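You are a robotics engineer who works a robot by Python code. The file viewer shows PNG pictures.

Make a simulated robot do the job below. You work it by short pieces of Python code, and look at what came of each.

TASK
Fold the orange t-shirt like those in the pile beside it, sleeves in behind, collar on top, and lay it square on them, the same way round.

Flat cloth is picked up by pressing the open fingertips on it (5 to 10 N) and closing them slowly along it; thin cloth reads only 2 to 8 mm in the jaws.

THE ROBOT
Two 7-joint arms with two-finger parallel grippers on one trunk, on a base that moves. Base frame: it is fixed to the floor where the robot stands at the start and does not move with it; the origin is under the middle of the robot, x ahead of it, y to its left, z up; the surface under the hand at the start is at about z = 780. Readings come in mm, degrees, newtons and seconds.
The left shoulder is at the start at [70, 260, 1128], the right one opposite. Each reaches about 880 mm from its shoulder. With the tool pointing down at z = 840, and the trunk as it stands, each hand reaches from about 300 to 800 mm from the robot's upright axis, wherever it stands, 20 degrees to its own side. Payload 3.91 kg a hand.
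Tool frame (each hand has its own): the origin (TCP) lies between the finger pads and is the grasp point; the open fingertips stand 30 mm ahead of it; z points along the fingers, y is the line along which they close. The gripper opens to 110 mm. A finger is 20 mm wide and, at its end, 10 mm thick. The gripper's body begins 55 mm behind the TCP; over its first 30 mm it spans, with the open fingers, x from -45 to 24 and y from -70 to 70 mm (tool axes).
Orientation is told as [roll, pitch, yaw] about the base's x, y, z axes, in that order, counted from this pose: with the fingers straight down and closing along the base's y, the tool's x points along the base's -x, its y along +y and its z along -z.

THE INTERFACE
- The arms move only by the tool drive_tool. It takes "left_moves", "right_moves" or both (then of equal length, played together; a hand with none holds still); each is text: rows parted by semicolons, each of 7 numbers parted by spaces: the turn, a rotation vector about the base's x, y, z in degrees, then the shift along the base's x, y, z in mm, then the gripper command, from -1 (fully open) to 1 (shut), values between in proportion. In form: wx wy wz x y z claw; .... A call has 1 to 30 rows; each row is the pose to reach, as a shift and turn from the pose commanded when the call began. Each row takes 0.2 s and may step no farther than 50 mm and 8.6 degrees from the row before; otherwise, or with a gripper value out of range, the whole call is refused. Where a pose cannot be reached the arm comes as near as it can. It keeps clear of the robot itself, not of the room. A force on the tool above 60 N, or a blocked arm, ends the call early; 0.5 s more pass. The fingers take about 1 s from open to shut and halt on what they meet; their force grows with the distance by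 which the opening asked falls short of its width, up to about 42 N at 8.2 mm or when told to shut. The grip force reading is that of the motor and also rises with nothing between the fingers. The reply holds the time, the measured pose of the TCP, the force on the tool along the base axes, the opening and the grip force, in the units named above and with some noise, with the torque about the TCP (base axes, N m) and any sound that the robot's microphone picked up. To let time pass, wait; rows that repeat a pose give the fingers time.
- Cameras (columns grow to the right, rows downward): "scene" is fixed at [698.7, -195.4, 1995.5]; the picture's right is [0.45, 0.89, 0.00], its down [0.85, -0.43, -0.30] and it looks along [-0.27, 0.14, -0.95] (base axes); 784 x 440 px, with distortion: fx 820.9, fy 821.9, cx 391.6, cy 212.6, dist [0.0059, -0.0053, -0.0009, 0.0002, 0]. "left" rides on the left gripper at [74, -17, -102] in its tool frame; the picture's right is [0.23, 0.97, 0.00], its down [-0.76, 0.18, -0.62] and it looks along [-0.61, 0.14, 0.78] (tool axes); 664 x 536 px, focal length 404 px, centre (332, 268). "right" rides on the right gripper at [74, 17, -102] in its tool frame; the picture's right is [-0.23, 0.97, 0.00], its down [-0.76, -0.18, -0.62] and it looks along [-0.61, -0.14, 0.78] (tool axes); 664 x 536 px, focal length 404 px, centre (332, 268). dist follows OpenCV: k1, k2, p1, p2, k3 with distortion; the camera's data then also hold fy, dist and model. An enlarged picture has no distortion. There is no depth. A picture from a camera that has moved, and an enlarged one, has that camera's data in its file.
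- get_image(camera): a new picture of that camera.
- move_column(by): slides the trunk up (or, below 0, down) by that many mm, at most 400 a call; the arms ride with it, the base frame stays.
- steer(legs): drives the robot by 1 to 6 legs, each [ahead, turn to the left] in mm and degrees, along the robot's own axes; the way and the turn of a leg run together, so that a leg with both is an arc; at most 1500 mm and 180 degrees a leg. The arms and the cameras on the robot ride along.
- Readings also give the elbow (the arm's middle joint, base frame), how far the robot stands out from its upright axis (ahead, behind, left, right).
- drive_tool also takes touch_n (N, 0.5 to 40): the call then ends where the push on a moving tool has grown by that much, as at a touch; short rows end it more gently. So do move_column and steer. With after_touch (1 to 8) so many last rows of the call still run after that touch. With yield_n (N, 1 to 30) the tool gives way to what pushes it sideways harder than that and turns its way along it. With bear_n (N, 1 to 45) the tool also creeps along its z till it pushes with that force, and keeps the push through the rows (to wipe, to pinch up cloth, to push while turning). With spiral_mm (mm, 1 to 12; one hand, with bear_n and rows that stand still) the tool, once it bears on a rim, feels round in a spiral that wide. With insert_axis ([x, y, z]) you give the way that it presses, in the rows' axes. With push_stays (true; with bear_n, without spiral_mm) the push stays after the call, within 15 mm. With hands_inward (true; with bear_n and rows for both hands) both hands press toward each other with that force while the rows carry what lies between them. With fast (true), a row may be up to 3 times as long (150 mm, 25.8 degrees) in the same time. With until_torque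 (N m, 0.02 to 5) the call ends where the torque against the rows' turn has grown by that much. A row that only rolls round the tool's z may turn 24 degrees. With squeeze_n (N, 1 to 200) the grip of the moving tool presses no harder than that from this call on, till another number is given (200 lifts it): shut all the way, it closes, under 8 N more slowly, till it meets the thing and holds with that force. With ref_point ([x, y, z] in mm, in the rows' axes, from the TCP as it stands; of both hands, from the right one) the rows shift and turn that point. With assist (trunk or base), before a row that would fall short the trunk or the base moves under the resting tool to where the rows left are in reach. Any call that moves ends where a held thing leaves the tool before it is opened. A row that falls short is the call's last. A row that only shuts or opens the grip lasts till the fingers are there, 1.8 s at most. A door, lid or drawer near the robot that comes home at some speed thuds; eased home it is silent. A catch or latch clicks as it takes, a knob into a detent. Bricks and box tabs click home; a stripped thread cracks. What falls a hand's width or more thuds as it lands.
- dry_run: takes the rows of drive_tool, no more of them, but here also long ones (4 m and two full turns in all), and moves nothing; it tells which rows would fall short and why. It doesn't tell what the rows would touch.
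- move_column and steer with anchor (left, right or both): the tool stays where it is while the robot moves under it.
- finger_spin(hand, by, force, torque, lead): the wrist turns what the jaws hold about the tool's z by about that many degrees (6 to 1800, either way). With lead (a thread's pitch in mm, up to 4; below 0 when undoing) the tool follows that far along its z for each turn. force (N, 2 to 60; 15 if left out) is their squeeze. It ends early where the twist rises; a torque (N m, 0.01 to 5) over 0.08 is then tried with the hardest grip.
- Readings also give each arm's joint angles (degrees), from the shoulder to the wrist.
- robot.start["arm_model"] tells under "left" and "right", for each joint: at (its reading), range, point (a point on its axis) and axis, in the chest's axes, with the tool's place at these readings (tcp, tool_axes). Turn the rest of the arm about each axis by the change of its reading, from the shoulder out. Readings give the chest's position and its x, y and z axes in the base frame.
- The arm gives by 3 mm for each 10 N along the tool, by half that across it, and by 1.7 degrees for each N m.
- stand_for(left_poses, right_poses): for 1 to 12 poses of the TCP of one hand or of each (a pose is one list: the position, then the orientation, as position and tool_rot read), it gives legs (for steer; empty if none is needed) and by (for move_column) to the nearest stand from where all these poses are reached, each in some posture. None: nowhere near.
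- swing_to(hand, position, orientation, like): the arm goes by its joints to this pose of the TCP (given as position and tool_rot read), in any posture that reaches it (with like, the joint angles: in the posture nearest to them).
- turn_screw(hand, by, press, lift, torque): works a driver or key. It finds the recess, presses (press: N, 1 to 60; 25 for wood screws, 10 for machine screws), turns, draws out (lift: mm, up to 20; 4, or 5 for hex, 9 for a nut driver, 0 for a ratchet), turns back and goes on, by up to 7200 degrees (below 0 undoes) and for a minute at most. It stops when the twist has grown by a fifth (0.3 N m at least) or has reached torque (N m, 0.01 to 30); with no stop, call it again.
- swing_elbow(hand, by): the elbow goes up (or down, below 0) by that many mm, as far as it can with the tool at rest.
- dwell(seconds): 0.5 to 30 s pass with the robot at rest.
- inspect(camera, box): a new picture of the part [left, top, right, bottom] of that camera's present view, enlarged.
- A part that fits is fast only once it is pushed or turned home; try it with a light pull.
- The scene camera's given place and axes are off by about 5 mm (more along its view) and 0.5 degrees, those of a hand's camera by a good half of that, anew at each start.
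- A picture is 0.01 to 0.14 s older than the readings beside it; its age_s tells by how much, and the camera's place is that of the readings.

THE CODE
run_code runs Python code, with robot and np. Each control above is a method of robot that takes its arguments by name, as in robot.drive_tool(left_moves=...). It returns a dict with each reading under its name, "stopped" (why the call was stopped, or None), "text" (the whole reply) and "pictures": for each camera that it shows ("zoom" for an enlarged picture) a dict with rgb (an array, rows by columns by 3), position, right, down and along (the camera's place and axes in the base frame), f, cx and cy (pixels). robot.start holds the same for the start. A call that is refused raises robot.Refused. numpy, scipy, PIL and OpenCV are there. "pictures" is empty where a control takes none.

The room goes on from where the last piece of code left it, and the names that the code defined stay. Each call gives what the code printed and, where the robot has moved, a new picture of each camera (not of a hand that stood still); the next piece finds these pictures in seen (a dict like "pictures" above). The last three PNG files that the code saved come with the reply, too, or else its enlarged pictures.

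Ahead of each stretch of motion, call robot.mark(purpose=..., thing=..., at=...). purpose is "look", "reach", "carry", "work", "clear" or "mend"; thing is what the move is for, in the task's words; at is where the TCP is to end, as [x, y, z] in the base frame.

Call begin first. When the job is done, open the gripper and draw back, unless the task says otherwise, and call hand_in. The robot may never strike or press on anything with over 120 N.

Request:
begin()

```text
The code runs in /workdir/runs/start0.
clock: 0.0
left_position: [313.1, 47.3, 1119.8]
left_tool_rot: [0.0, 0.0, 0.0]
left_force: [0.0, 0.0, 0.0]
left_moment: [0.0, 0.0, 0.0]
left_grip_width: 109.9
left_grasp_force: 0.0
left_joint angles: [134.6, 10.7, -82.8, 125.3, -72.3, 43.6, -145.3]
left_elbow: [336.0, 300.0, 1396.0]
right_position: [565.7, -318.1, 992.2]
right_tool_rot: [0.0, 0.0, 0.1]
right_force: [0.0, 0.0, 0.0]
right_moment: [0.0, 0.0, 0.0]
right_grip_width: 109.9
right_grasp_force: 0.0
right_joint angles: [124.0, 32.1, -127.0, 91.1, -72.1, 28.0, 144.0]
right_elbow: [357.0, -440.0, 1299.0]
trunk travel left (down, up): [-638.0, 302.0]
robot x, y, heading: [3.9, -1.5, -0.1]
stands out: [620.0, 280.0, 370.0, 520.0]
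chest position: [0.2, -0.1, 1127.7]
chest axes: [[1.0, 0.0, -0.0002], [0.0, 1.0, 0.0001], [0.0002, -0.0001, 1.0]]
at 0 s; pictures: scene, right, left
```

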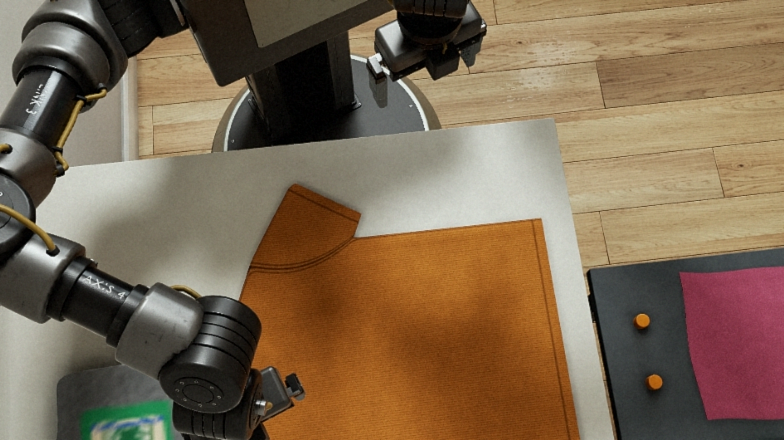

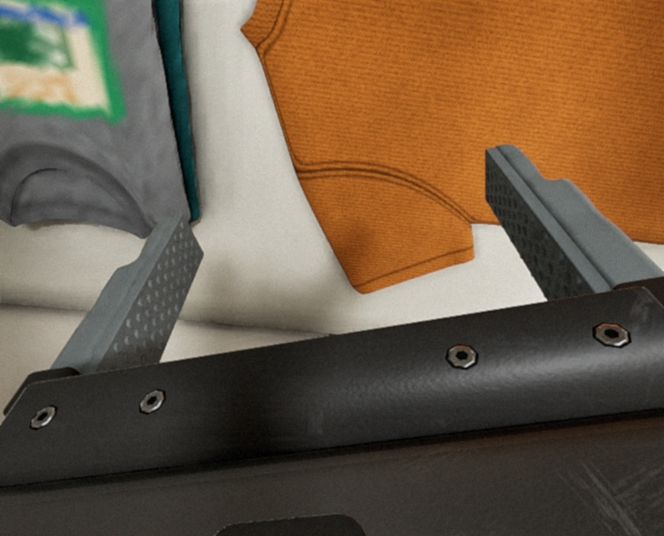

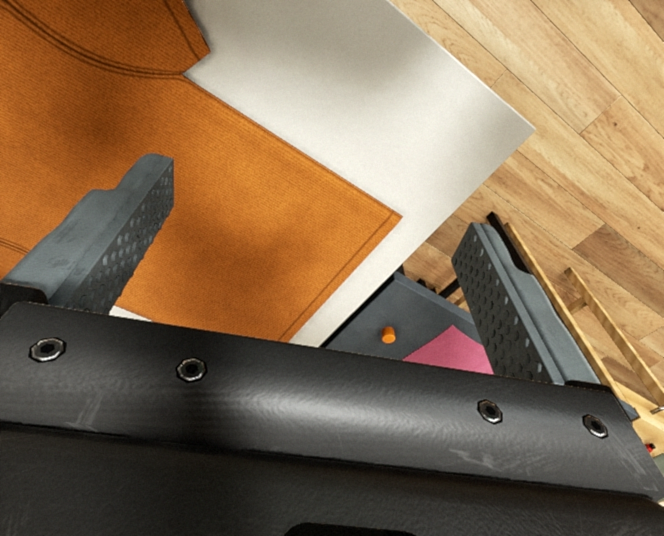

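```python
import cv2, json
from PIL import Image
S=robot.start
print(S.keys())
for k,p in S['pictures'].items():
    print(k,{a:(b if a!='rgb' else b.shape) for a,b in p.items()})
print(S['arm_model'])
def proj(p,P):
    P=np.asarray(P,float); d=P-np.array(p['position'])
    x=d@np.array(p['right']); y=d@np.array(p['down']); z=d@np.array(p['along'])
    z=np.where(z<1e-3,np.nan,z)
    x=x/z;y=y/z
    if p.get('dist') is not None:
        k1,k2,p1,p2,k3=p['dist']; r2=x*x+y*y; c=1+k1*r2+k2*r2**2+k3*r2**3
        x,y=x*c+2*p1*x*y+p2*(r2+2*x*x), y*c+p1*(r2+2*y*y)+2*p2*x*y
    return np.stack([p['f']*x+p['cx'],p.get('fy',p['f'])*y+p['cy']],-1)
def ray(p,u,v):
    x=(u-p['cx'])/p['f']; y=(v-p['cy'])/p.get('fy',p['f'])
    if p.get('dist') is not None:
        K=np.array([[p['f'],0,p['cx']],[0,p.get('fy',p['f']),p['cy']],[0,0,1]])
        x,y=cv2.undistortPoints(np.array([[[u,v]]],float),K,np.array(p['dist'],float))[0,0]
    d=x*np.array(p['right'])+y*np.array(p['down'])+np.array(p['along'])
    return np.array(p['position'],float),d/np.linalg.norm(d)
def bp(p,u,v,z=780):
    o,d=ray(p,u,v); return o+d*(z-o[2])/d[2]
def ortho(p,z=780,xr=(100,1100),yr=(-800,600),s=1.0,grid=True):
    # x up, y to the left
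    xs=np.arange(xr[1],xr[0],-s); ys=np.arange(yr[1],yr[0],-s)
    Y,X=np.meshgrid(ys,xs)
    uv=proj(p,np.stack([X,Y,np.full_like(X,z)],-1).astype(float)); uv=np.nan_to_num(uv,nan=-10).astype(np.float32)
    im=cv2.remap(np.ascontiguousarray(p['rgb']),uv[...,0],uv[...,1],cv2.INTER_CUBIC)
    if grid:
        g=im.copy()
        for x in range(int(np.ceil(xr[0]/100))*100,int(xr[1])+1,100):
            r=int(round((xr[1]-x)/s)); cv2.line(g,(0,r),(im.shape[1],r),(0,255,255),1); cv2.putText(im,str(x),(2,r-2),0,0.45,(0,255,255),1);cv2.putText(g,str(x),(2,r-2),0,0.45,(0,255,255),1)
        for y in range(int(np.ceil(yr[0]/100))*100,int(yr[1])+1,100):
            c=int(round((yr[1]-y)/s)); cv2.line(g,(c,0),(c,im.shape[0]),(0,255,255),1); cv2.putText(im,str(y),(c+2,12),0,0.45,(0,255,255),1);cv2.putText(g,str(y),(c+2,12),0,0.45,(0,255,255),1)
        im=cv2.addWeighted(im,0.7,g,0.3,0)
    return im
def save(im,n): Image.fromarray(im).save(n)
for k in ['scene','left','right']:
    save(ortho(S['pictures'][k],s=1.25),f'o_{k}.png')
```

```text
dict_keys(['stopped', 'text', 'clock', 'left_position', 'left_tool_rot', 'left_force', 'left_moment', 'left_grip_width', 'left_grasp_force', 'left_joint angles', 'left_elbow', 'right_position', 'right_tool_rot', 'right_force', 'right_moment', 'right_grip_width', 'right_grasp_force', 'right_joint angles', 'right_elbow', 'trunk travel left (down, up)', 'robot x, y, heading', 'stands out', 'chest position', 'chest axes', 'pictures', 'arm_model'])
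scene {'position': array([ 698.7, -195.4, 1995.5]), 'right': array([0.4541, 0.891 , 0.    ]), 'down': array([ 0.85  , -0.4332, -0.2997]), 'along': array([-0.267 ,  0.1361, -0.954 ]), 'f': 820.9, 'cx': 391.6, 'cy': 212.6, 'fy': 821.9, 'dist': array([ 0.0059, -0.0053, -0.0009,  0.0002,  0.    ]), 'model': 'radial', 'age_s': 0.055, 'rgb': (440, 784, 3)}
right {'position': array([ 492.6, -301.4, 1094.5]), 'right': array([2.271e-01, 9.739e-01, 5.000e-04]), 'down': array([ 0.7613, -0.1779,  0.6236]), 'along': array([ 0.6074, -0.1413, -0.7818]), 'f': 404.1, 'cx': 332.0, 'cy': 268.0, 'age_s': 0.034, 'rgb': (536, 664, 3)}
left {'position': array([ 240.2,   30.1, 1222.7]), 'right': array([-2.264e-01,  9.740e-01, -8.000e-04]), 'down': array([0.7618, 0.1775, 0.623 ]), 'along': array([ 0.607 ,  0.1404, -0.7822]), 'f': 404.1, 'cx': 332.0, 'cy': 268.0, 'age_s': 0.053, 'rgb': (536, 664, 3)}
{'left': {'at': [134.59, 10.71, -82.77, 125.28, -72.32, 43.6, -145.34], 'range': [[-66.0, 170.0], [-23.0, 147.0], [-147.0, 147.0], [2.0, 144.0], [-84.0, 84.0], [-115.0, 115.0], [-172.0, 172.0]], 'point': [[69.8, 187.9, 0.1], [69.8, 260.3, 0.1], [149.2, 281.4, 78.4], [335.9, 300.4, 267.9], [268.7, 78.1, 238.4], [312.7, 47.6, 182.2], [312.7, 47.6, 127.2]], 'axis': [[0.0, -1.0, 0.0001], [-0.7022, 0.0001, 0.712], [-0.6996, -0.1859, -0.6899], [0.7132, -0.1238, -0.6899], [-0.5959, 0.4112, -0.6898], [0.5683, 0.8229, -0.0004], [-0.0001, 0.0005, 1.0]], 'slides': [False, False, False, False, False, False, False], 'tcp': [312.7, 47.6, -7.8], 'tool_axes': [[-1.0, -0.0005, -0.0001], [-0.0005, 1.0, -0.0005], [0.0001, -0.0005, -1.0]]}, 'right': {'at': [124.02, 32.07, -127.01, 91.07, -72.12, 27.98, 144.0], 'range': [[-66.0, 170.0], [-23.0, 147.0], [-147.0, 147.0], [2.0, 144.0], [-84.0, 84.0], [-115.0, 115.0], [-172.0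, 172.0]], 'point': [[69.8, -187.7, 0.1], [69.8, -260.0, 0.1], [149.5, -320.3, 54.0], [356.9, -439.9, 171.5], [535.7, -296.7, 123.3], [565.2, -318.0, 54.8], [565.3, -318.0, -0.2]], 'axis': [[0.0, -1.0, 0.0001], [0.5596, -0.0001, -0.8287], [0.7023, -0.5309, 0.4743], [-0.1821, 0.5101, 0.8406], [0.7149, -0.5182, 0.4693], [0.5865, 0.8099, 0.0008], [0.0007, 0.0006, -1.0]], 'slides': [False, False, False, False, False, False, False], 'tcp': [565.4, -317.9, -135.2], 'tool_axes': [[-1.0, -0.0016, -0.0007], [-0.0016, 1.0, 0.0006], [0.0007, 0.0006, -1.0]]}}
at 0 s; pictures: o_scene.png, o_left.png, o_right.png
```

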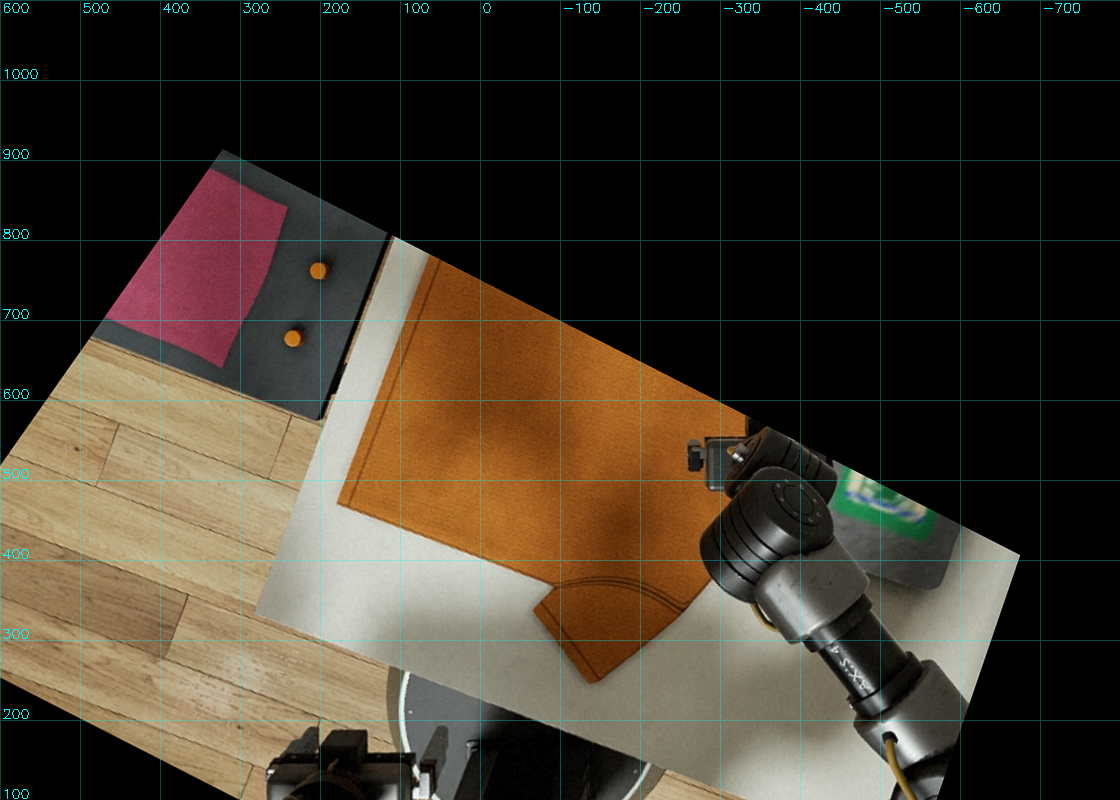

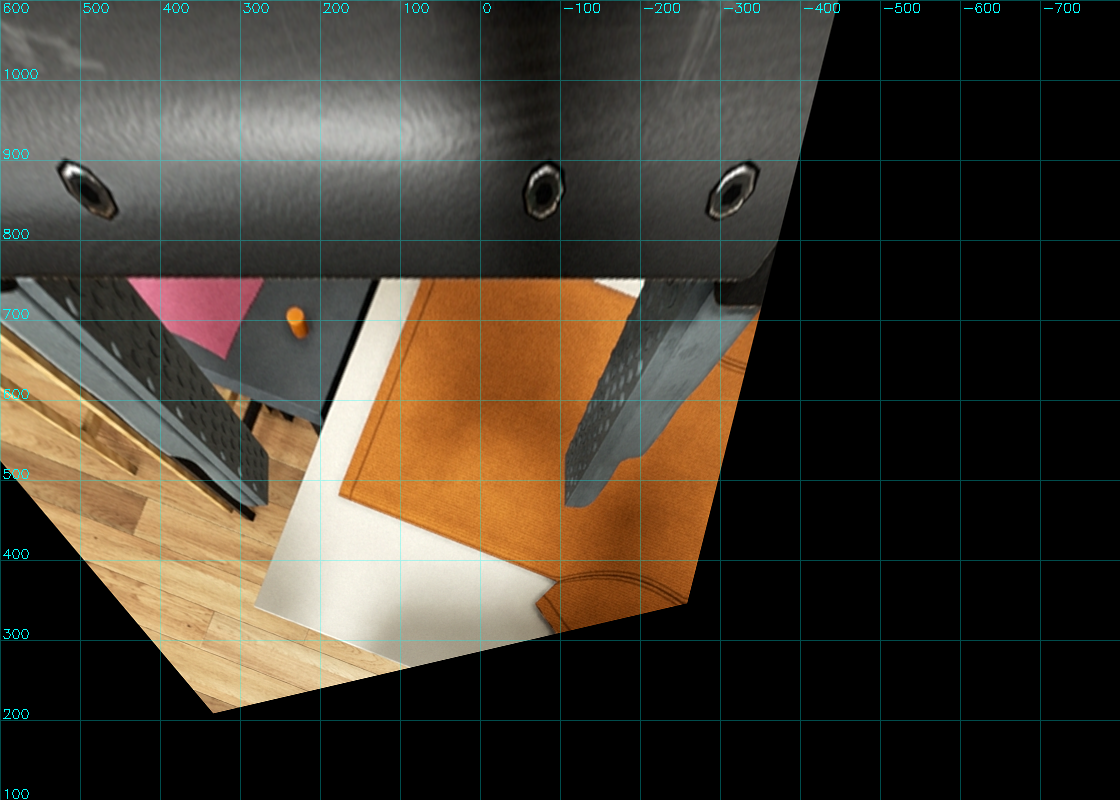

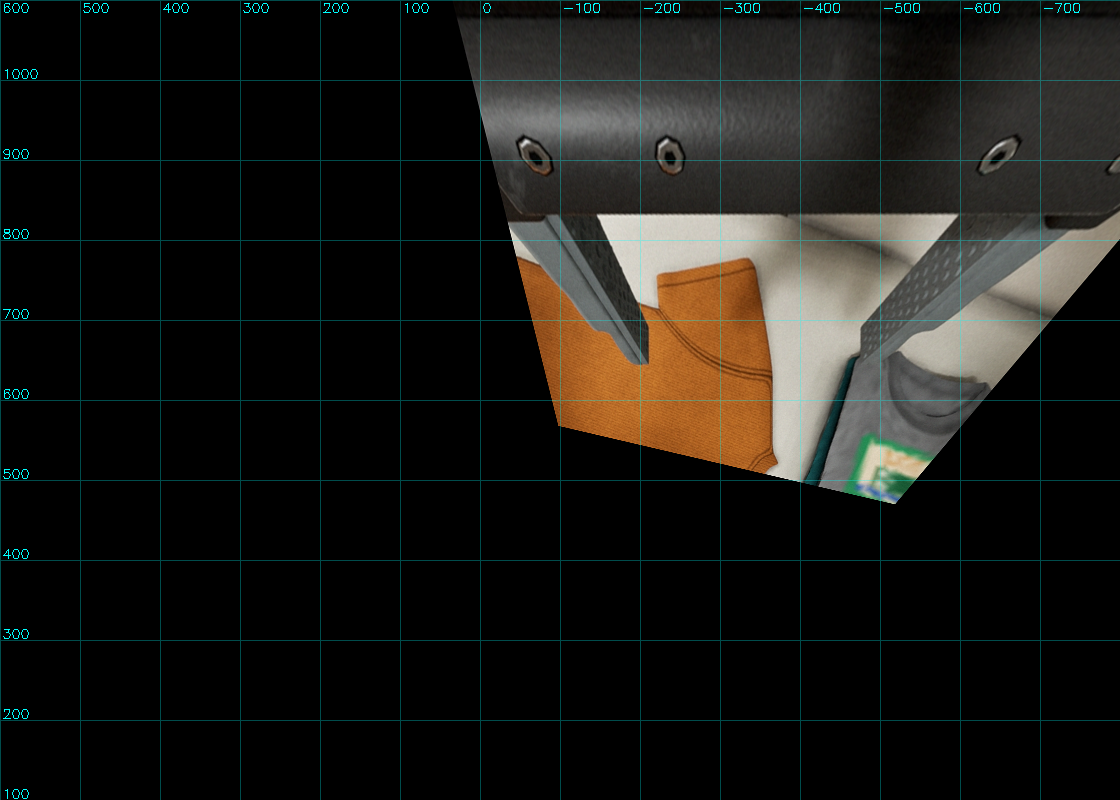

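```python
r=robot.inspect(camera='right',box=[0,0,332,268]); save(r['pictures']['zoom']['rgb'],'z1.png'); print(r['text'])
r=robot.inspect(camera='scene',box=[20,320,240,440]); save(r['pictures']['zoom']['rgb'],'z2.png')
r=robot.inspect(camera='scene',box=[200,160,420,300]); save(r['pictures']['zoom']['rgb'],'z3.png')
print(r['pictures']['zoom']['rgb'].shape)
```

```text
2.00 times; it has an f, cx and cy of its own
(443, 784, 3)
at 0 s; pictures: z1.png, z2.png, z3.png
```

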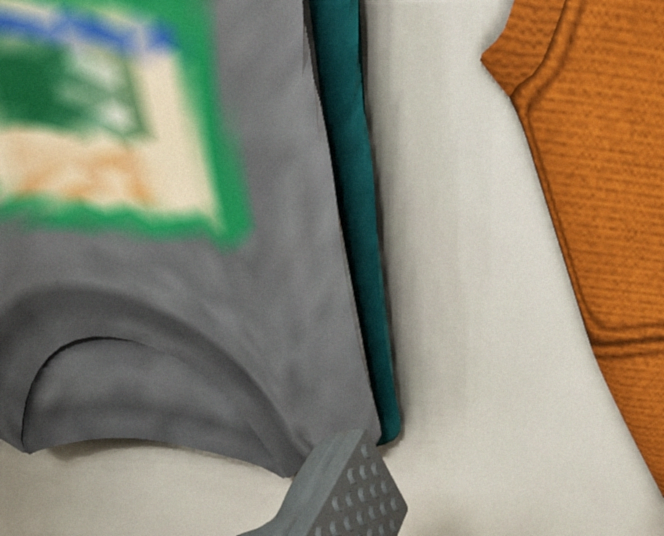

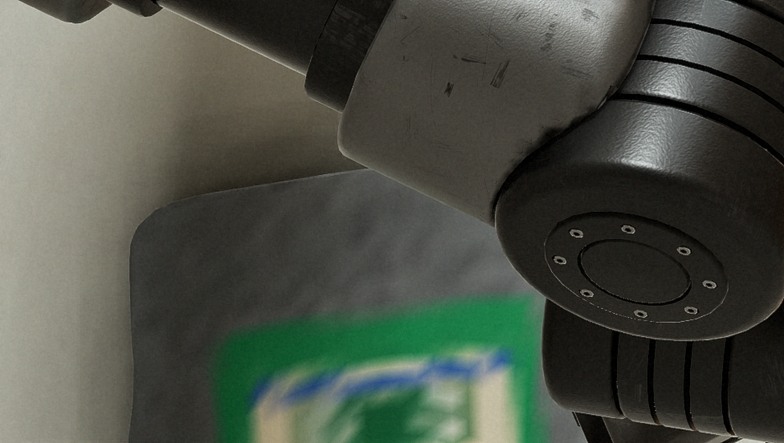

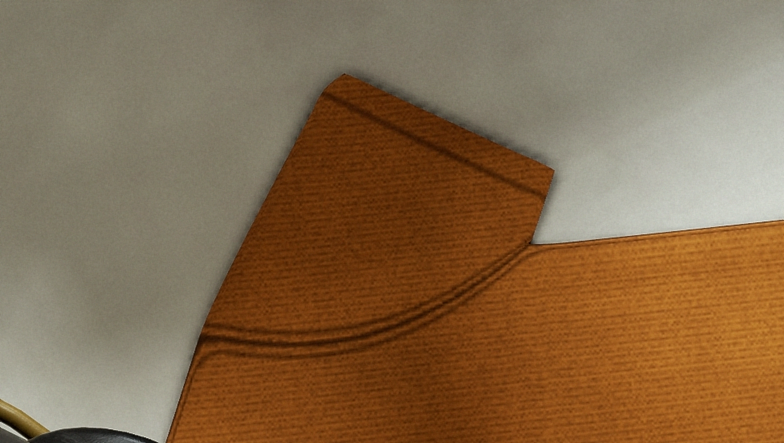

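```python
P=S['pictures']; sc=P['scene']
r=robot.inspect(camera='scene',box=[170,0,470,170]); save(r['pictures']['zoom']['rgb'],'z1.png')
a=bp(sc,553,119); b=bp(sc,68,167.5); c=bp(sc,610,435)
print(a,b,c, np.degrees(np.arctan2(*(a-b)[[1,0]]))-90, np.degrees(np.arctan2(*(c-a)[[1,0]])))
def tri(obs):
    A=np.zeros((3,3));B=np.zeros(3)
    for p,u,v in obs:
        o,d=ray(p,u,v); M=np.eye(3)-np.outer(d,d); A+=M;B+=M@o
    X=np.linalg.solve(A,B)
    return X,[np.round(proj(p,X)-[u,v],1) for p,u,v in obs]
print(tri([(sc,553,119),(P['left'],536,129)]))
print(tri([(sc,541,219),(P['left'],402.5,215.5)]))
print(tri([(sc,355,237),(P['left'],184,75)]))
for z in (200,250,300,350): print(z,bp(sc,356,108,z),bp(sc,265,143,z),bp(sc,441,128,z),bp(sc,212,152,z))
```

```text
[336.0214188  280.88653835 780.        ] [  60.39382522 -443.28088961  780.        ] [797.09009939 104.98515191 780.        ] -20.837479247878548 -20.882252630908734
(array([339.72892283, 276.12750421, 792.75195289]), [array([ 0.1, -0.1]), array([-0.3, -0. ])])
(array([474.85669777, 174.97726084, 790.58764885]), [array([-0.5,  0.4]), array([0.8, 0.3])])
(array([370.79525296, -90.71663551, 790.08842222]), [array([0.1, 0. ]), array([-0.1, -0.1])])
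200 [-75.30610216 103.7133287  200.        ] [ -92.00164978 -126.98820525  200.        ] [ 62.4347883  260.24526664 200.        ] [-127.70165834 -247.17005806  200.        ]
250 [-53.75204752  95.38380131 250.        ] [ -69.98266761 -128.89329561  250.        ] [ 80.15311778 247.55673234 250.        ] [-104.68852388 -245.72839674  250.        ]
300 [-32.19799288  87.05427392 300.        ] [ -47.96368544 -130.79838597  300.        ] [ 97.87144727 234.86819804 300.        ] [ -81.67538942 -244.28673542  300.        ]
350 [-10.64393824  78.72474652 350.        ] [ -25.94470326 -132.70347633  350.        ] [115.58977675 222.17966374 350.        ] [ -58.66225497 -242.8450741   350.        ]
at 0 s; pictures: z1.png
```

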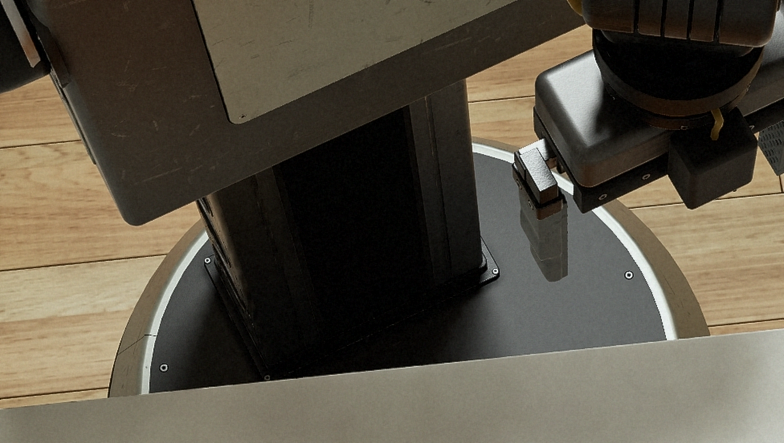

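```python
from scipy.spatial.transform import Rotation as Rot, Slerp
TH=np.radians(-20.85); RT=Rot.from_euler('z',TH)
def W(u,v,z): return RT.apply([u,v,z])
def T(p): return RT.inv().apply(np.asarray(p,float))
R0=Rot.from_matrix(np.diag([-1.,1,-1]))
def Rtool(rpy): return Rot.from_euler('xyz',rpy,degrees=True)
def RTab(yaw=0,au=0,av=0):
    # yaw about z first, then tilts about the table's u and v axes
    return RT*Rot.from_euler('y',av,degrees=True)*Rot.from_euler('x',au,degrees=True)*Rot.from_euler('z',yaw,degrees=True)
def orthoT(p,z=783,ur=(200,900),vr=(-500,450),s=1.0,grid=50):
    us=np.arange(ur[1],ur[0],-s); vs=np.arange(vr[1],vr[0],-s)
    V,U=np.meshgrid(vs,us)
    Pw=RT.apply(np.stack([U,V,np.full(U.shape,float(z))],-1).reshape(-1,3)).reshape(U.shape+(3,))
    uv=np.nan_to_num(proj(p,Pw),nan=-10).astype(np.float32)
    im=cv2.remap(np.ascontiguousarray(p['rgb']),uv[...,0],uv[...,1],cv2.INTER_CUBIC)
    if grid:
        g=im.copy()
        for x in range(int(np.ceil(ur[0]/grid))*grid,int(ur[1])+1,grid):
            r=int(round((ur[1]-x)/s)); cv2.line(g,(0,r),(im.shape[1],r),(0,255,255),1)
            for q in (im,g): cv2.putText(q,str(x),(2,r-2),0,0.4,(0,255,255),1)
        for y in range(int(np.ceil(vr[0]/grid))*grid,int(vr[1])+1,grid):
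            c=int(round((vr[1]-y)/s)); cv2.line(g,(c,0),(c,im.shape[0]),(0,255,255),1)
            for q in (im,g): cv2.putText(q,str(y),(c+2,12),0,0.4,(0,255,255),1)
        im=cv2.addWeighted(im,0.75,g,0.25,0)
    return im
last=S
claw={'left':-1.0,'right':-1.0}
def cl(w): return float(np.clip(1-2*w/110,-1,1))
def cur(h): return np.array(last[h+'_position'],float),Rtool(last[h+'_tool_rot'])
def rowtxt(h,poses):
    p0,r0=cur(h); out=[]
    for p,r,c in poses:
        w=(r*r0.inv()).as_rotvec(degrees=True); d=np.asarray(p)-p0
        out.append(' '.join('%.2f'%x for x in (*w,*d))+' %.3f'%c)
    return '; '.join(out)
def ease(n,k=0.6):
    t=np.arange(1,n+1)/n; return (1-k)*t+k*(0.5-0.5*np.cos(np.pi*t))
def path(h,keys,n,k=0.6,ts=None):
    # keys: (world position, rotation, claw); smooth curve from the present pose
    from scipy.interpolate import PchipInterpolator
    p0,r0=cur(h); Ps=np.array([p0]+[np.asarray(q[0],float) for q in keys]); Rs=Rot.concatenate([r0]+[q[1] for q in keys]); Cs=[claw[h]]+[q[2] for q in keys]
    if ts is None:
        d=np.maximum(np.linalg.norm(np.diff(Ps,axis=0),axis=1),1e-3); ts=np.r_[0,np.cumsum(d)]/d.sum()
    ts=np.array(ts,float); ts[-1]=1
    t=np.clip(ease(n,k),0,1); f=PchipInterpolator(ts,Ps); sl=Slerp(ts,Rs)
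    return [(f(x),sl(x),float(np.interp(x,ts,Cs))) for x in t]
def show(r):
    print('t',r['clock'],'stopped',r['stopped'])
    for h in ('left','right'):
        if h+'_position' in r:
            print(h,'uvz',np.round(T(r[h+'_position']),1),'rpyT',np.round((RT.inv()*Rtool(r[h+'_tool_rot'])).as_euler('xyz',degrees=True),1),'F',np.round(T(r[h+'_force']),1),'w',r[h+'_grip_width'],'g',r[h+'_grasp_force'],'q',r[h+'_joint angles'],'elb',np.round(T(r[h+'_elbow'])))
def go(L=None,R=None,dry=False,**kw):
    global last
    a={}
    if L: a['left_moves']=rowtxt('left',L)
    if R: a['right_moves']=rowtxt('right',R)
    if dry:
        r=robot.dry_run(**a); print(r['text']); return r
    r=robot.drive_tool(**a,**kw); last={**last,**r}
    if L: claw['left']=L[-1][2]
    if R: claw['right']=R[-1][2]
    show(r); return r
print(T(cur('left')[0]),T(cur('right')[0]))
Rr=RT*Rot.from_euler('z',-30,degrees=True)*Rot.from_euler('y',-8,degrees=True)
Lp=path('left',[(W(370,250,1020),RTab(0),-1)],10)
Rp=path('right',[(W(450,-170,1050),Rr,-1)],10)
go(Lp,Rp,dry=True)
save(orthoT(sc),'o1.png')
```

```text
[ 275.76164175  155.64195109 1119.8       ] [641.8743637  -95.92393457 992.2       ]
left hand would fall short: row 8, 9, 10 (row 8: joint 3, 7 at its end (1 is at the shoulder); short by 9.0 mm and 1.0 degrees; another posture of the arm reaches the last pose; with assist the robot looks for a place from which the rows are in reach)
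right hand would fall short: row 4, 5, 6, 7, 8, 9, 10 (row 4: joint 5, 7 at its end (1 is at the shoulder); short by 5.0 mm and 1.0 degrees; another posture of the arm reaches the last pose; with assist the robot looks for a place from which the rows are in reach)
at 0 s; pictures: scene, o1.png
```

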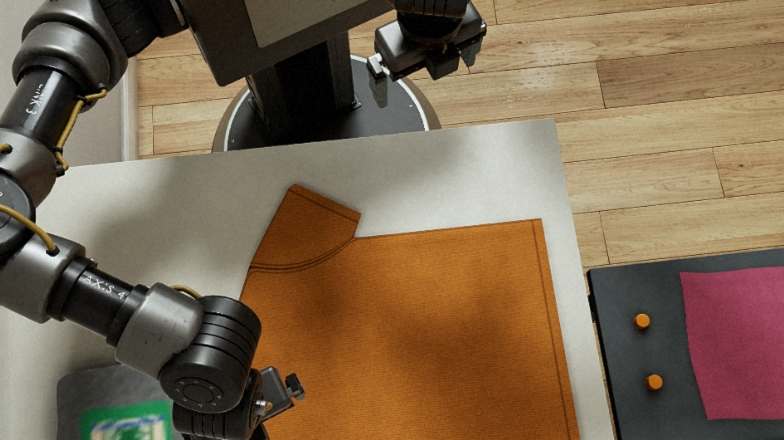

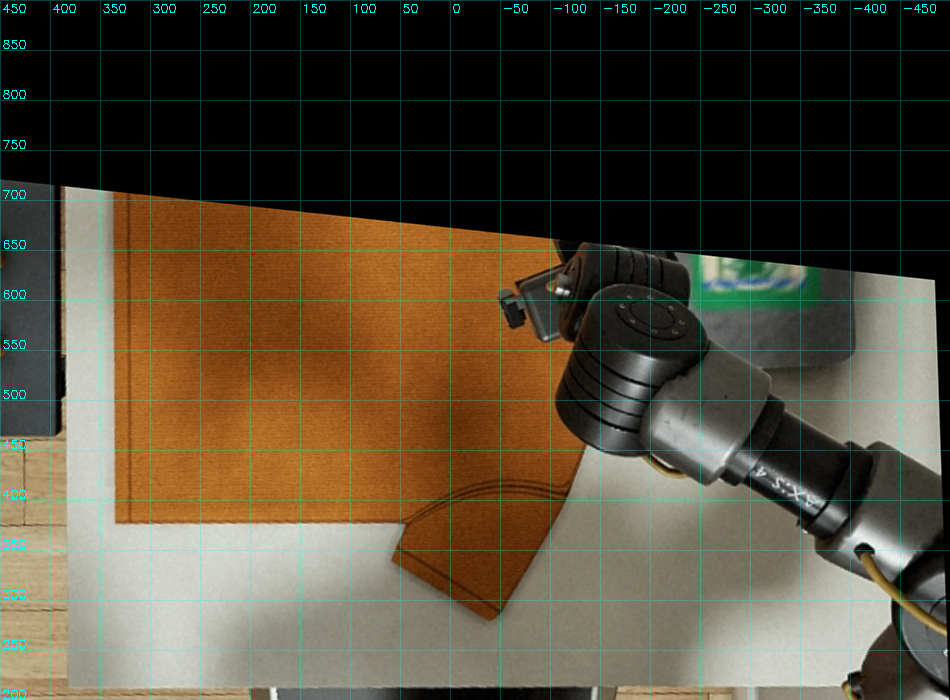

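```python
from scipy.optimize import least_squares
AM=S['arm_model']
def rodr(a,t):
    K=np.array([[0,-a[2],a[1]],[a[2],0,-a[0]],[-a[1],a[0],0]]); return np.eye(3)+np.sin(t)*K+(1-np.cos(t))*K@K
AX={h:np.array(AM[h]['axis'])/np.linalg.norm(AM[h]['axis'],axis=1)[:,None] for h in AM}; PT={h:np.array(AM[h]['point']) for h in AM}
def fk(h,q,full=False):
    m=AM[h]; R=np.eye(3); t=np.zeros(3); pts=[];axs=[]
    for i in range(7):
        pts.append(R@PT[h][i]+t); axs.append(R@AX[h][i])
        Ri=rodr(AX[h][i],np.radians(q[i]-m['at'][i])); ti=PT[h][i]-Ri@PT[h][i]
        t=R@ti+t; R=R@Ri
    p=R@np.array(m['tcp'])+t; Rm=R@np.array(m['tool_axes']).T
    return (p,Rm,np.array(pts),np.array(axs)) if full else (p,Rm)
def toChest(pw,rot,base):
    # base=(u,v,heading in table frame,chest z)
    Rb=RT*Rot.from_euler('z',base[2],degrees=True)
    return Rb.inv().apply(pw-W(base[0],base[1],base[3])),(Rb.inv()*rot*R0).as_matrix()
def ik(h,pc,Rc,q0,it=60):
    rg=np.array(AM[h]['range']); q=np.array(q0,float); lo=rg[:,0]+2; hi=rg[:,1]-2
    for k in range(it):
        p,Rm,pts,axs=fk(h,q,True)
        e=np.r_[pc-p,200*Rot.from_matrix(Rc@Rm.T).as_rotvec()]
        if np.linalg.norm(e)<0.3: break
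        J=np.r_[np.cross(axs,p-pts).T,200*axs.T]; free=np.ones(7,bool)
        for _ in range(3):
            Jf=J*free; dq=np.degrees(Jf.T@np.linalg.solve(Jf@Jf.T+100*np.eye(6),e))
            bad=((q<=lo+1e-6)&(dq<0))|((q>=hi-1e-6)&(dq>0))
            if not bad.any(): break
            free&=~bad
        dq*=min(1,15/(np.abs(dq).max()+1e-9)); q=np.clip(q+dq,lo,hi)
    return q,np.linalg.norm(e)
rng=np.random.default_rng(0)
def sols(h,uvz,rot,base,n=25):
    pc,Rc=toChest(W(*uvz),rot,base); rg=np.array(AM[h]['range']); out=[]
    for i in range(n):
        q,e=ik(h,pc,Rc,rng.uniform(rg[:,0],rg[:,1]))
        if e<1:
            out.append((np.min(np.minimum(q-rg[:,0],rg[:,1]-q)),q,fk(h,q,True)[2][3]))
    return sorted(out,key=lambda x:-x[0])
B0=(0,0,20.85,1128)
for h,uvz in (('left',(395,310,815)),('right',(305,-20,815)),('left',(530,310,815)),('right',(620,-20,815))):
    for yaw in (-135,-90,-45,0,45,90,135,180):
        s=sols(h,uvz,RTab(yaw),B0,15)
        print(h,uvz,yaw,len(s),*( (round(s[0][0]),np.round(s[0][1]),np.round(s[0][2])) if s else ()))
```

```text
left (395, 310, 815) -135 0
left (395, 310, 815) -90 2 3 [  90.   22. -100.  107.  -81.   -3.   63.] [432. 375.  -7.]
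left (395, 310, 815) -45 3 13 [  96.   21. -110.  108.  -71.    0.  110.] [433. 366.  29.]
left (395, 310, 815) 0 3 15 [ 102.   18. -119.  109.  -63.    3.  157.] [433. 354.  59.]
left (395, 310, 815) 45 0
left (395, 310, 815) 90 3 18 [ 107.   15. -129.  110.  -53.    5. -110.] [431. 334.  92.]
left (395, 310, 815) 135 2 24 [ 103.   18. -121.  109.  -60.    3.  -67.] [433. 350.  67.]
left (395, 310, 815) 180 1 8 [  93.   22. -105.  107.  -76.   -1.  -26.] [433. 371.  11.]
right (305, -20, 815) -135 0
right (305, -20, 815) -90 0
right (305, -20, 815) -45 0
right (305, -20, 815) 0 0
right (305, -20, 815) 45 0
right (305, -20, 815) 90 0
right (305, -20, 815) 135 0
right (305, -20, 815) 180 0
left (530, 310, 815) -135 4 2 [ 88.   7. -98.  63. -82.   2.  -9.] [449. 273. -14.]
left (530, 310, 815) -90 2 3 [ 89.   7. -99.  63. -81.   3.  36.] [449. 273. -13.]
left (530, 310, 815) -45 2 2 [ 88.   7. -98.  63. -82.   2.  81.] [449. 273. -15.]
left (530, 310, 815) 0 1 2 [ 88.   7. -98.  63. -82.   2. 126.] [449. 273. -14.]
left (530, 310, 815) 45 1 2 [ 108.   -3. -145.   76.  -38.   29. -162.] [437. 226.  90.]
left (530, 310, 815) 90 4 22 [ 100.    3. -125.   71.  -60.   20. -131.] [446. 257.  48.]
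left (530, 310, 815) 135 3 7 [ 106.   -1. -140.   75.  -44.   27.  -76.] [440. 235.  81.]
left (530, 310, 815) 180 0
right (620, -20, 815) -135 4 20 [ 100.   25. -121.   88.  -64.   10.  -51.] [ 421. -396.   49.]
right (620, -20, 815) -90 4 13 [ 106.   21. -134.   90.  -52.   15.  -91.] [ 422. -376.   81.]
right (620, -20, 815) -45 3 4 [ 110.   18. -143.   91.  -43.   18. -132.] [ 422. -358.  102.]
right (620, -20, 815) 0 0
right (620, -20, 815) 45 3 21 [ 103.   24. -126.   89.  -59.   12.  131.] [ 422. -389.   62.]
right (620, -20, 815) 90 4 19 [ 100.   25. -119.   88.  -65.   10.   83.] [ 421. -398.   44.]
right (620, -20, 815) 135 1 8 [  93.   28. -106.   85.  -76.    4.   34.] [ 419. -409.    9.]
right (620, -20, 815) 180 2 3 [ 90.  28. -99.  84. -81.   1. -13.] [ 418. -411.   -8.]
at 0 s; pictures: none, as the robot has not moved
```

```python
def best(h,uvz,rot,base):
    pc,Rc=toChest(W(*uvz),rot,base); rg=np.array(AM[h]['range']); out=[]
    for q3,q5 in ((-100,-75),(-120,-55),(-140,-40),(-80,-60)):
        for q7 in (-100,100):
            q,e=ik(h,pc,Rc,[95,20,q3,90,q5,5,q7],40)
            m=np.minimum(q-rg[:,0],rg[:,1]-q)
            out.append((m.min() if e<1 else -e,q))
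    return max(out,key=lambda x:x[0])
import time; t0=time.time()
for zc in (1060,1128,1200):
  for ub in (0,80,150):
    B=(ub,0,0,zc); o=[]
    for h,uvz,yaw in (('left',(395,310,812),90),('right',(305,-20,812),90),('right',(460,-20,970),90),('left',(525,310,812),90),('right',(625,-20,812),90),('left',(730,310,812),90),('right',(820,-20,812),90),('right',(500,-20,812),90),('left',(490,-130,812),90),('right',(635,300,812),90)):
        m,q=best(h,uvz,RTab(yaw),B); o.append(int(m))
    print(B,o)
print(time.time()-t0)
```

```text
(0, 0, 0, 1060) [10, 11, 23, 18, 12, 5, -107, 19, -2, -140]
(80, 0, 0, 1060) [-27, 2, 25, 16, 19, 14, -48, 20, 2, -123]
(150, 0, 0, 1060) [-75, -33, 14, 5, 20, 19, -1, 18, -1, -108]
(0, 0, 0, 1128) [14, 15, 22, 19, 11, 5, -93, 21, -3, -147]
(80, 0, 0, 1128) [-10, 5, 23, 20, 19, 14, -29, 20, 2, -121]
(150, 0, 0, 1128) [-55, -23, 11, 10, 22, 18, -4, 19, -3, -131]
(0, 0, 0, 1200) [16, 14, 21, 17, 8, 8, -107, 20, -7, -144]
(80, 0, 0, 1200) [6, 6, 20, 17, 17, 18, -43, 20, 2, -122]
(150, 0, 0, 1200) [-20, -14, 11, 16, 20, 17, 5, 18, -2, -111]
4.283909559249878
at 0 s; pictures: none, as the robot has not moved
```

```python
print('wall foot',T(bp(sc,136,100,0)),T(bp(sc,122,100,80)))
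robot.mark(purpose='reach',thing='orange t-shirt',at=[float(x) for x in W(313,47,1120)])
r=robot.steer(legs=[[0,-20.75]]); last={**last,**r}; show(r); print(r['text'])
```

```text
wall foot [-285.26039639 -509.2488894     0.        ] [-248.65451257 -521.70889973   80.        ]
t 5.7 stopped stopped in leg 1: the robot was blocked (the scanner: something stands in an arm's way); the commanded pose is now the measured one
left uvz [ 312.4   51.6 1119.8] rpyT [0.  0.  0.9] F [-0.1  0.2  0.1] w 109.9 g 0.0 q [134.6, 10.7, -82.8, 125.3, -72.3, 43.6, -145.3] elb [ 332.  305. 1396.]
right uvz [ 570.  -310.4  992.2] rpyT [0.  0.  0.9] F [-0.2 -0.2  0.2] w 109.9 g 0.1 q [124.0, 32.1, -127.0, 91.1, -72.1, 28.0, 144.0] elb [ 363. -435. 1299.]
clock: 5.7
left_position: [310.3, -63.0, 1119.8]
left_tool_rot: [0.0, 0.0, -20.0]
left_force: [0.0, 0.2, 0.1]
left_moment: [-0.03, 0.0, 0.0]
left_grip_width: 109.9
left_grasp_force: 0.0
left_joint angles: [134.6, 10.7, -82.8, 125.3, -72.3, 43.6, -145.3]
left_elbow: [419.0, 167.0, 1396.0]
right_position: [422.2, -492.9, 992.2]
right_tool_rot: [0.0, 0.0, -20.0]
right_force: [-0.2, -0.1, 0.2]
right_moment: [0.01, -0.02, 0.0]
right_grip_width: 109.9
right_grasp_force: 0.1
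right_joint angles: [124.0, 32.1, -127.0, 91.1, -72.1, 28.0, 144.0]
right_elbow: [184.0, -536.0, 1299.0]
trunk travel left (down, up): [-638.0, 302.0]
robot x, y, heading: [0.7, 0.3, -20.0]
stands out: [620.0, 280.0, 370.0, 520.0]
chest position: [0.1, -0.2, 1127.7]
chest axes: [[0.9393, -0.3431, -0.0002], [0.3431, 0.9393, 0.0001], [0.0001, -0.0002, 1.0]]
stops so far: 1
stopped in leg 1: the robot was blocked (the scanner: something stands in an arm's way); the commanded pose is now the measured one
at 6 s; pictures: scene, right, left
```

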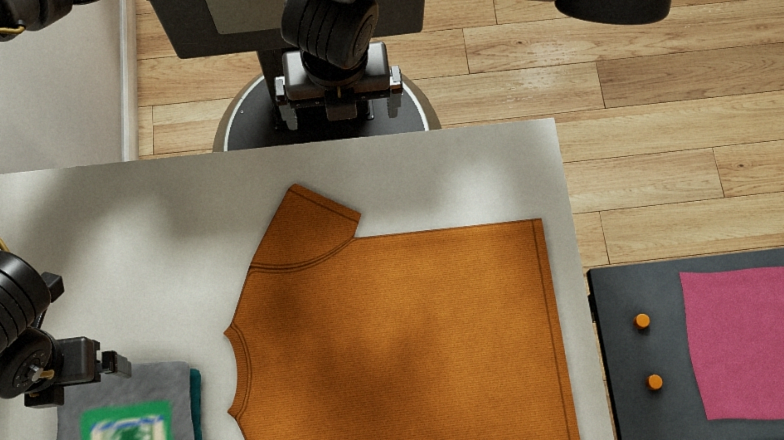

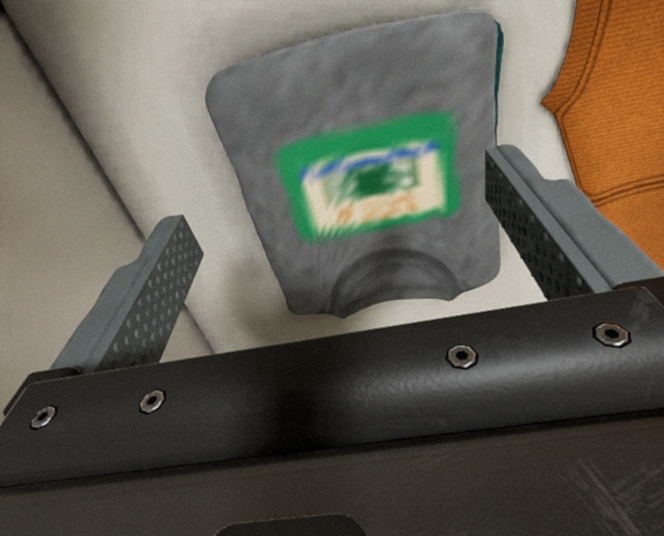

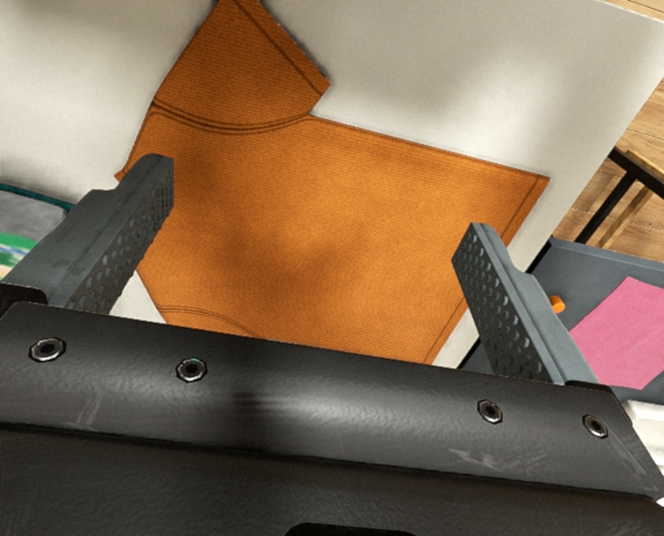

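```python
P1=dict(seen)
save(orthoT(P1['scene'],z=788),'o1.png')
save(orthoT(P1['right'],z=820,ur=(480,920),vr=(-560,-100),s=0.5),'o2.png')
r=robot.inspect(camera='scene',box=[40,300,290,440]); Z1=r['pictures']['zoom']; save(Z1['rgb'],'z1.png')
```

```text
at 6 s; pictures: o1.png, o2.png, z1.png
```

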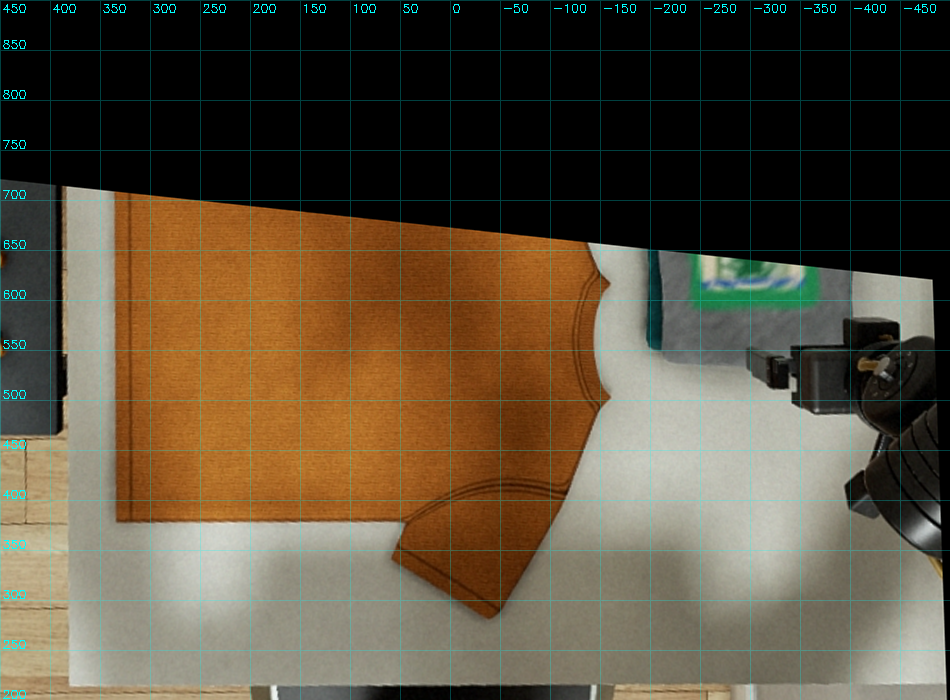

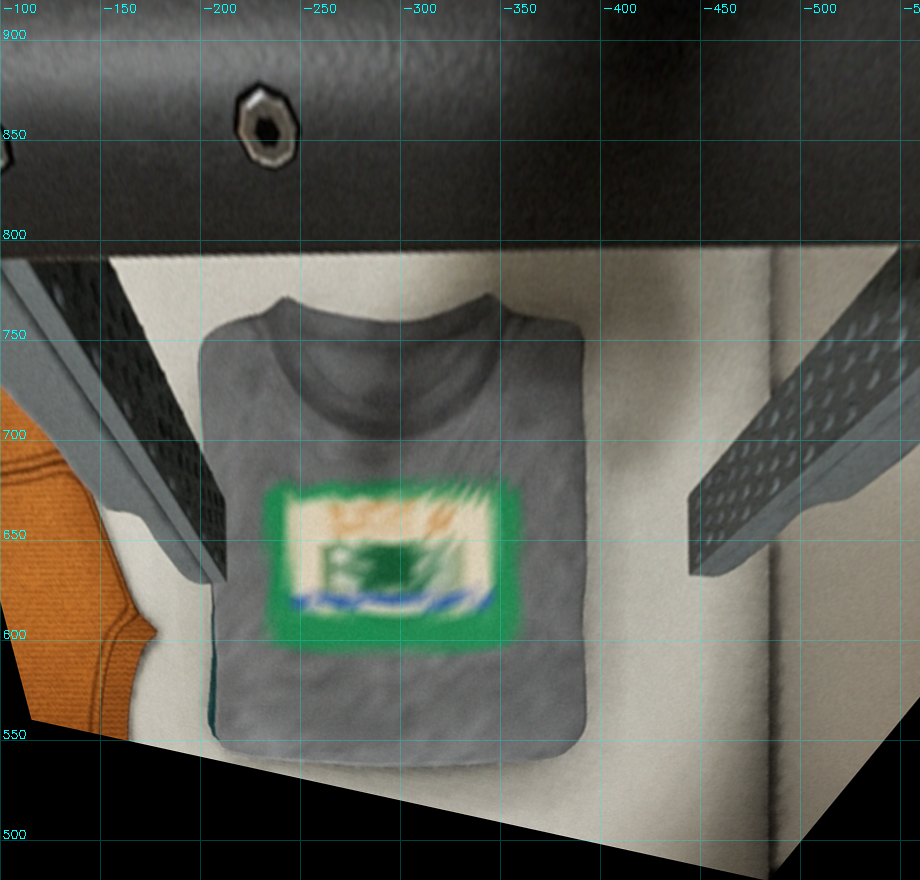

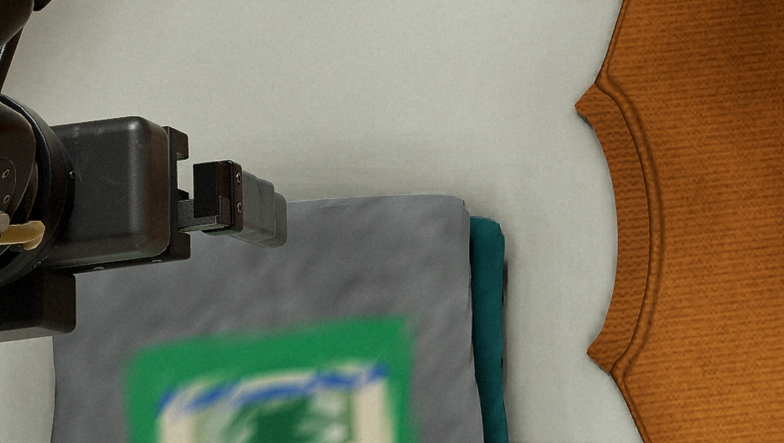

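```python
def ncc_height(pa,pb,ur,vr,zs):
    out=[]
    for z in zs:
        a=orthoT(pa,z,ur,vr,1,0).astype(float); b=orthoT(pb,z,ur,vr,1,0).astype(float)
        m=(a.sum(-1)>0)&(b.sum(-1)>0); A=a[m]-a[m].mean(0); B=b[m]-b[m].mean(0)
        out.append((z,round(float((A*B).sum()/np.sqrt((A*A).sum()*(B*B).sum())),3)))
    return out
print(ncc_height(P['right'],P1['right'],(610,700),(-300,-222),range(805,850,3)))
print(ncc_height(P1['scene'],P1['right'],(585,630),(-370,-222),range(805,850,3)))
print('neck tip',T(tri([(P['right'],241,30),(P1['right'],541,103)])[0]),T(tri([(P1['scene'],227.5,413),(P1['right'],541,103)])[0]))
print('far armpit',T(tri([(P['right'],472,222),(P1['left'],262,338)])[0]))
for n,(u,v) in dict(farsl_tip=(362,293),farsl_low=(473,259),fararmpit=(472,222),farsh=(296,168),neck=(241,30)).items(): print(n,np.round(T(bp(P['right'],u,v,786)),1))
for n,(u,v) in dict(hemnear=(549,177),armpit=(310,115),sl_low=(330,85),sh=(152,102),neck=(114,176)).items(): print(n,np.round(T(bp(P1['left'],u,v,786)),1))
print('hemfar',T(bp(P['left'],290,340,786)))
save(orthoT(P1['left'],z=786),'o1.png'); save(orthoT(P['right'],z=786,ur=(450,950),vr=(-500,250),s=0.8),'o2.png'); save(orthoT(P['left'],z=786),'o3.png')
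```

```text
[(805, 0.684), (808, 0.798), (811, 0.897), (814, 0.959), (817, 0.956), (820, 0.894), (823, 0.794), (826, 0.682), (829, 0.574), (832, 0.471), (835, 0.382), (838, 0.308), (841, 0.252), (844, 0.216), (847, 0.189)]
[(805, 0.474), (808, 0.615), (811, 0.764), (814, 0.884), (817, 0.928), (820, 0.883), (823, 0.777), (826, 0.653), (829, 0.538), (832, 0.436), (835, 0.339), (838, 0.244), (841, 0.151), (844, 0.066), (847, -0.002)]
neck tip [ 620.06652166 -161.12179059  781.03517753] [ 619.17319443 -160.88941053  781.71335269]
far armpit [740.44672669  42.25754697 789.1625673 ]
farsl_tip [839.9 -38.2 786. ]
farsl_low [782.4  59.5 786. ]
fararmpit [742.4  44.  786. ]
farsh [ 712.  -116.2  786. ]
neck [ 619.1 -160.2  786. ]
hemnear [384.3 330.8 786. ]
armpit [381.6  44.3 786. ]
sl_low [347.4  57.9 786. ]
sh [ 408.  -118.1  786. ]
neck [ 505.2 -163.8  786. ]
hemfar [663.32411376 334.13890804 786.        ]
at 6 s; pictures: o1.png, o2.png, o3.png
```

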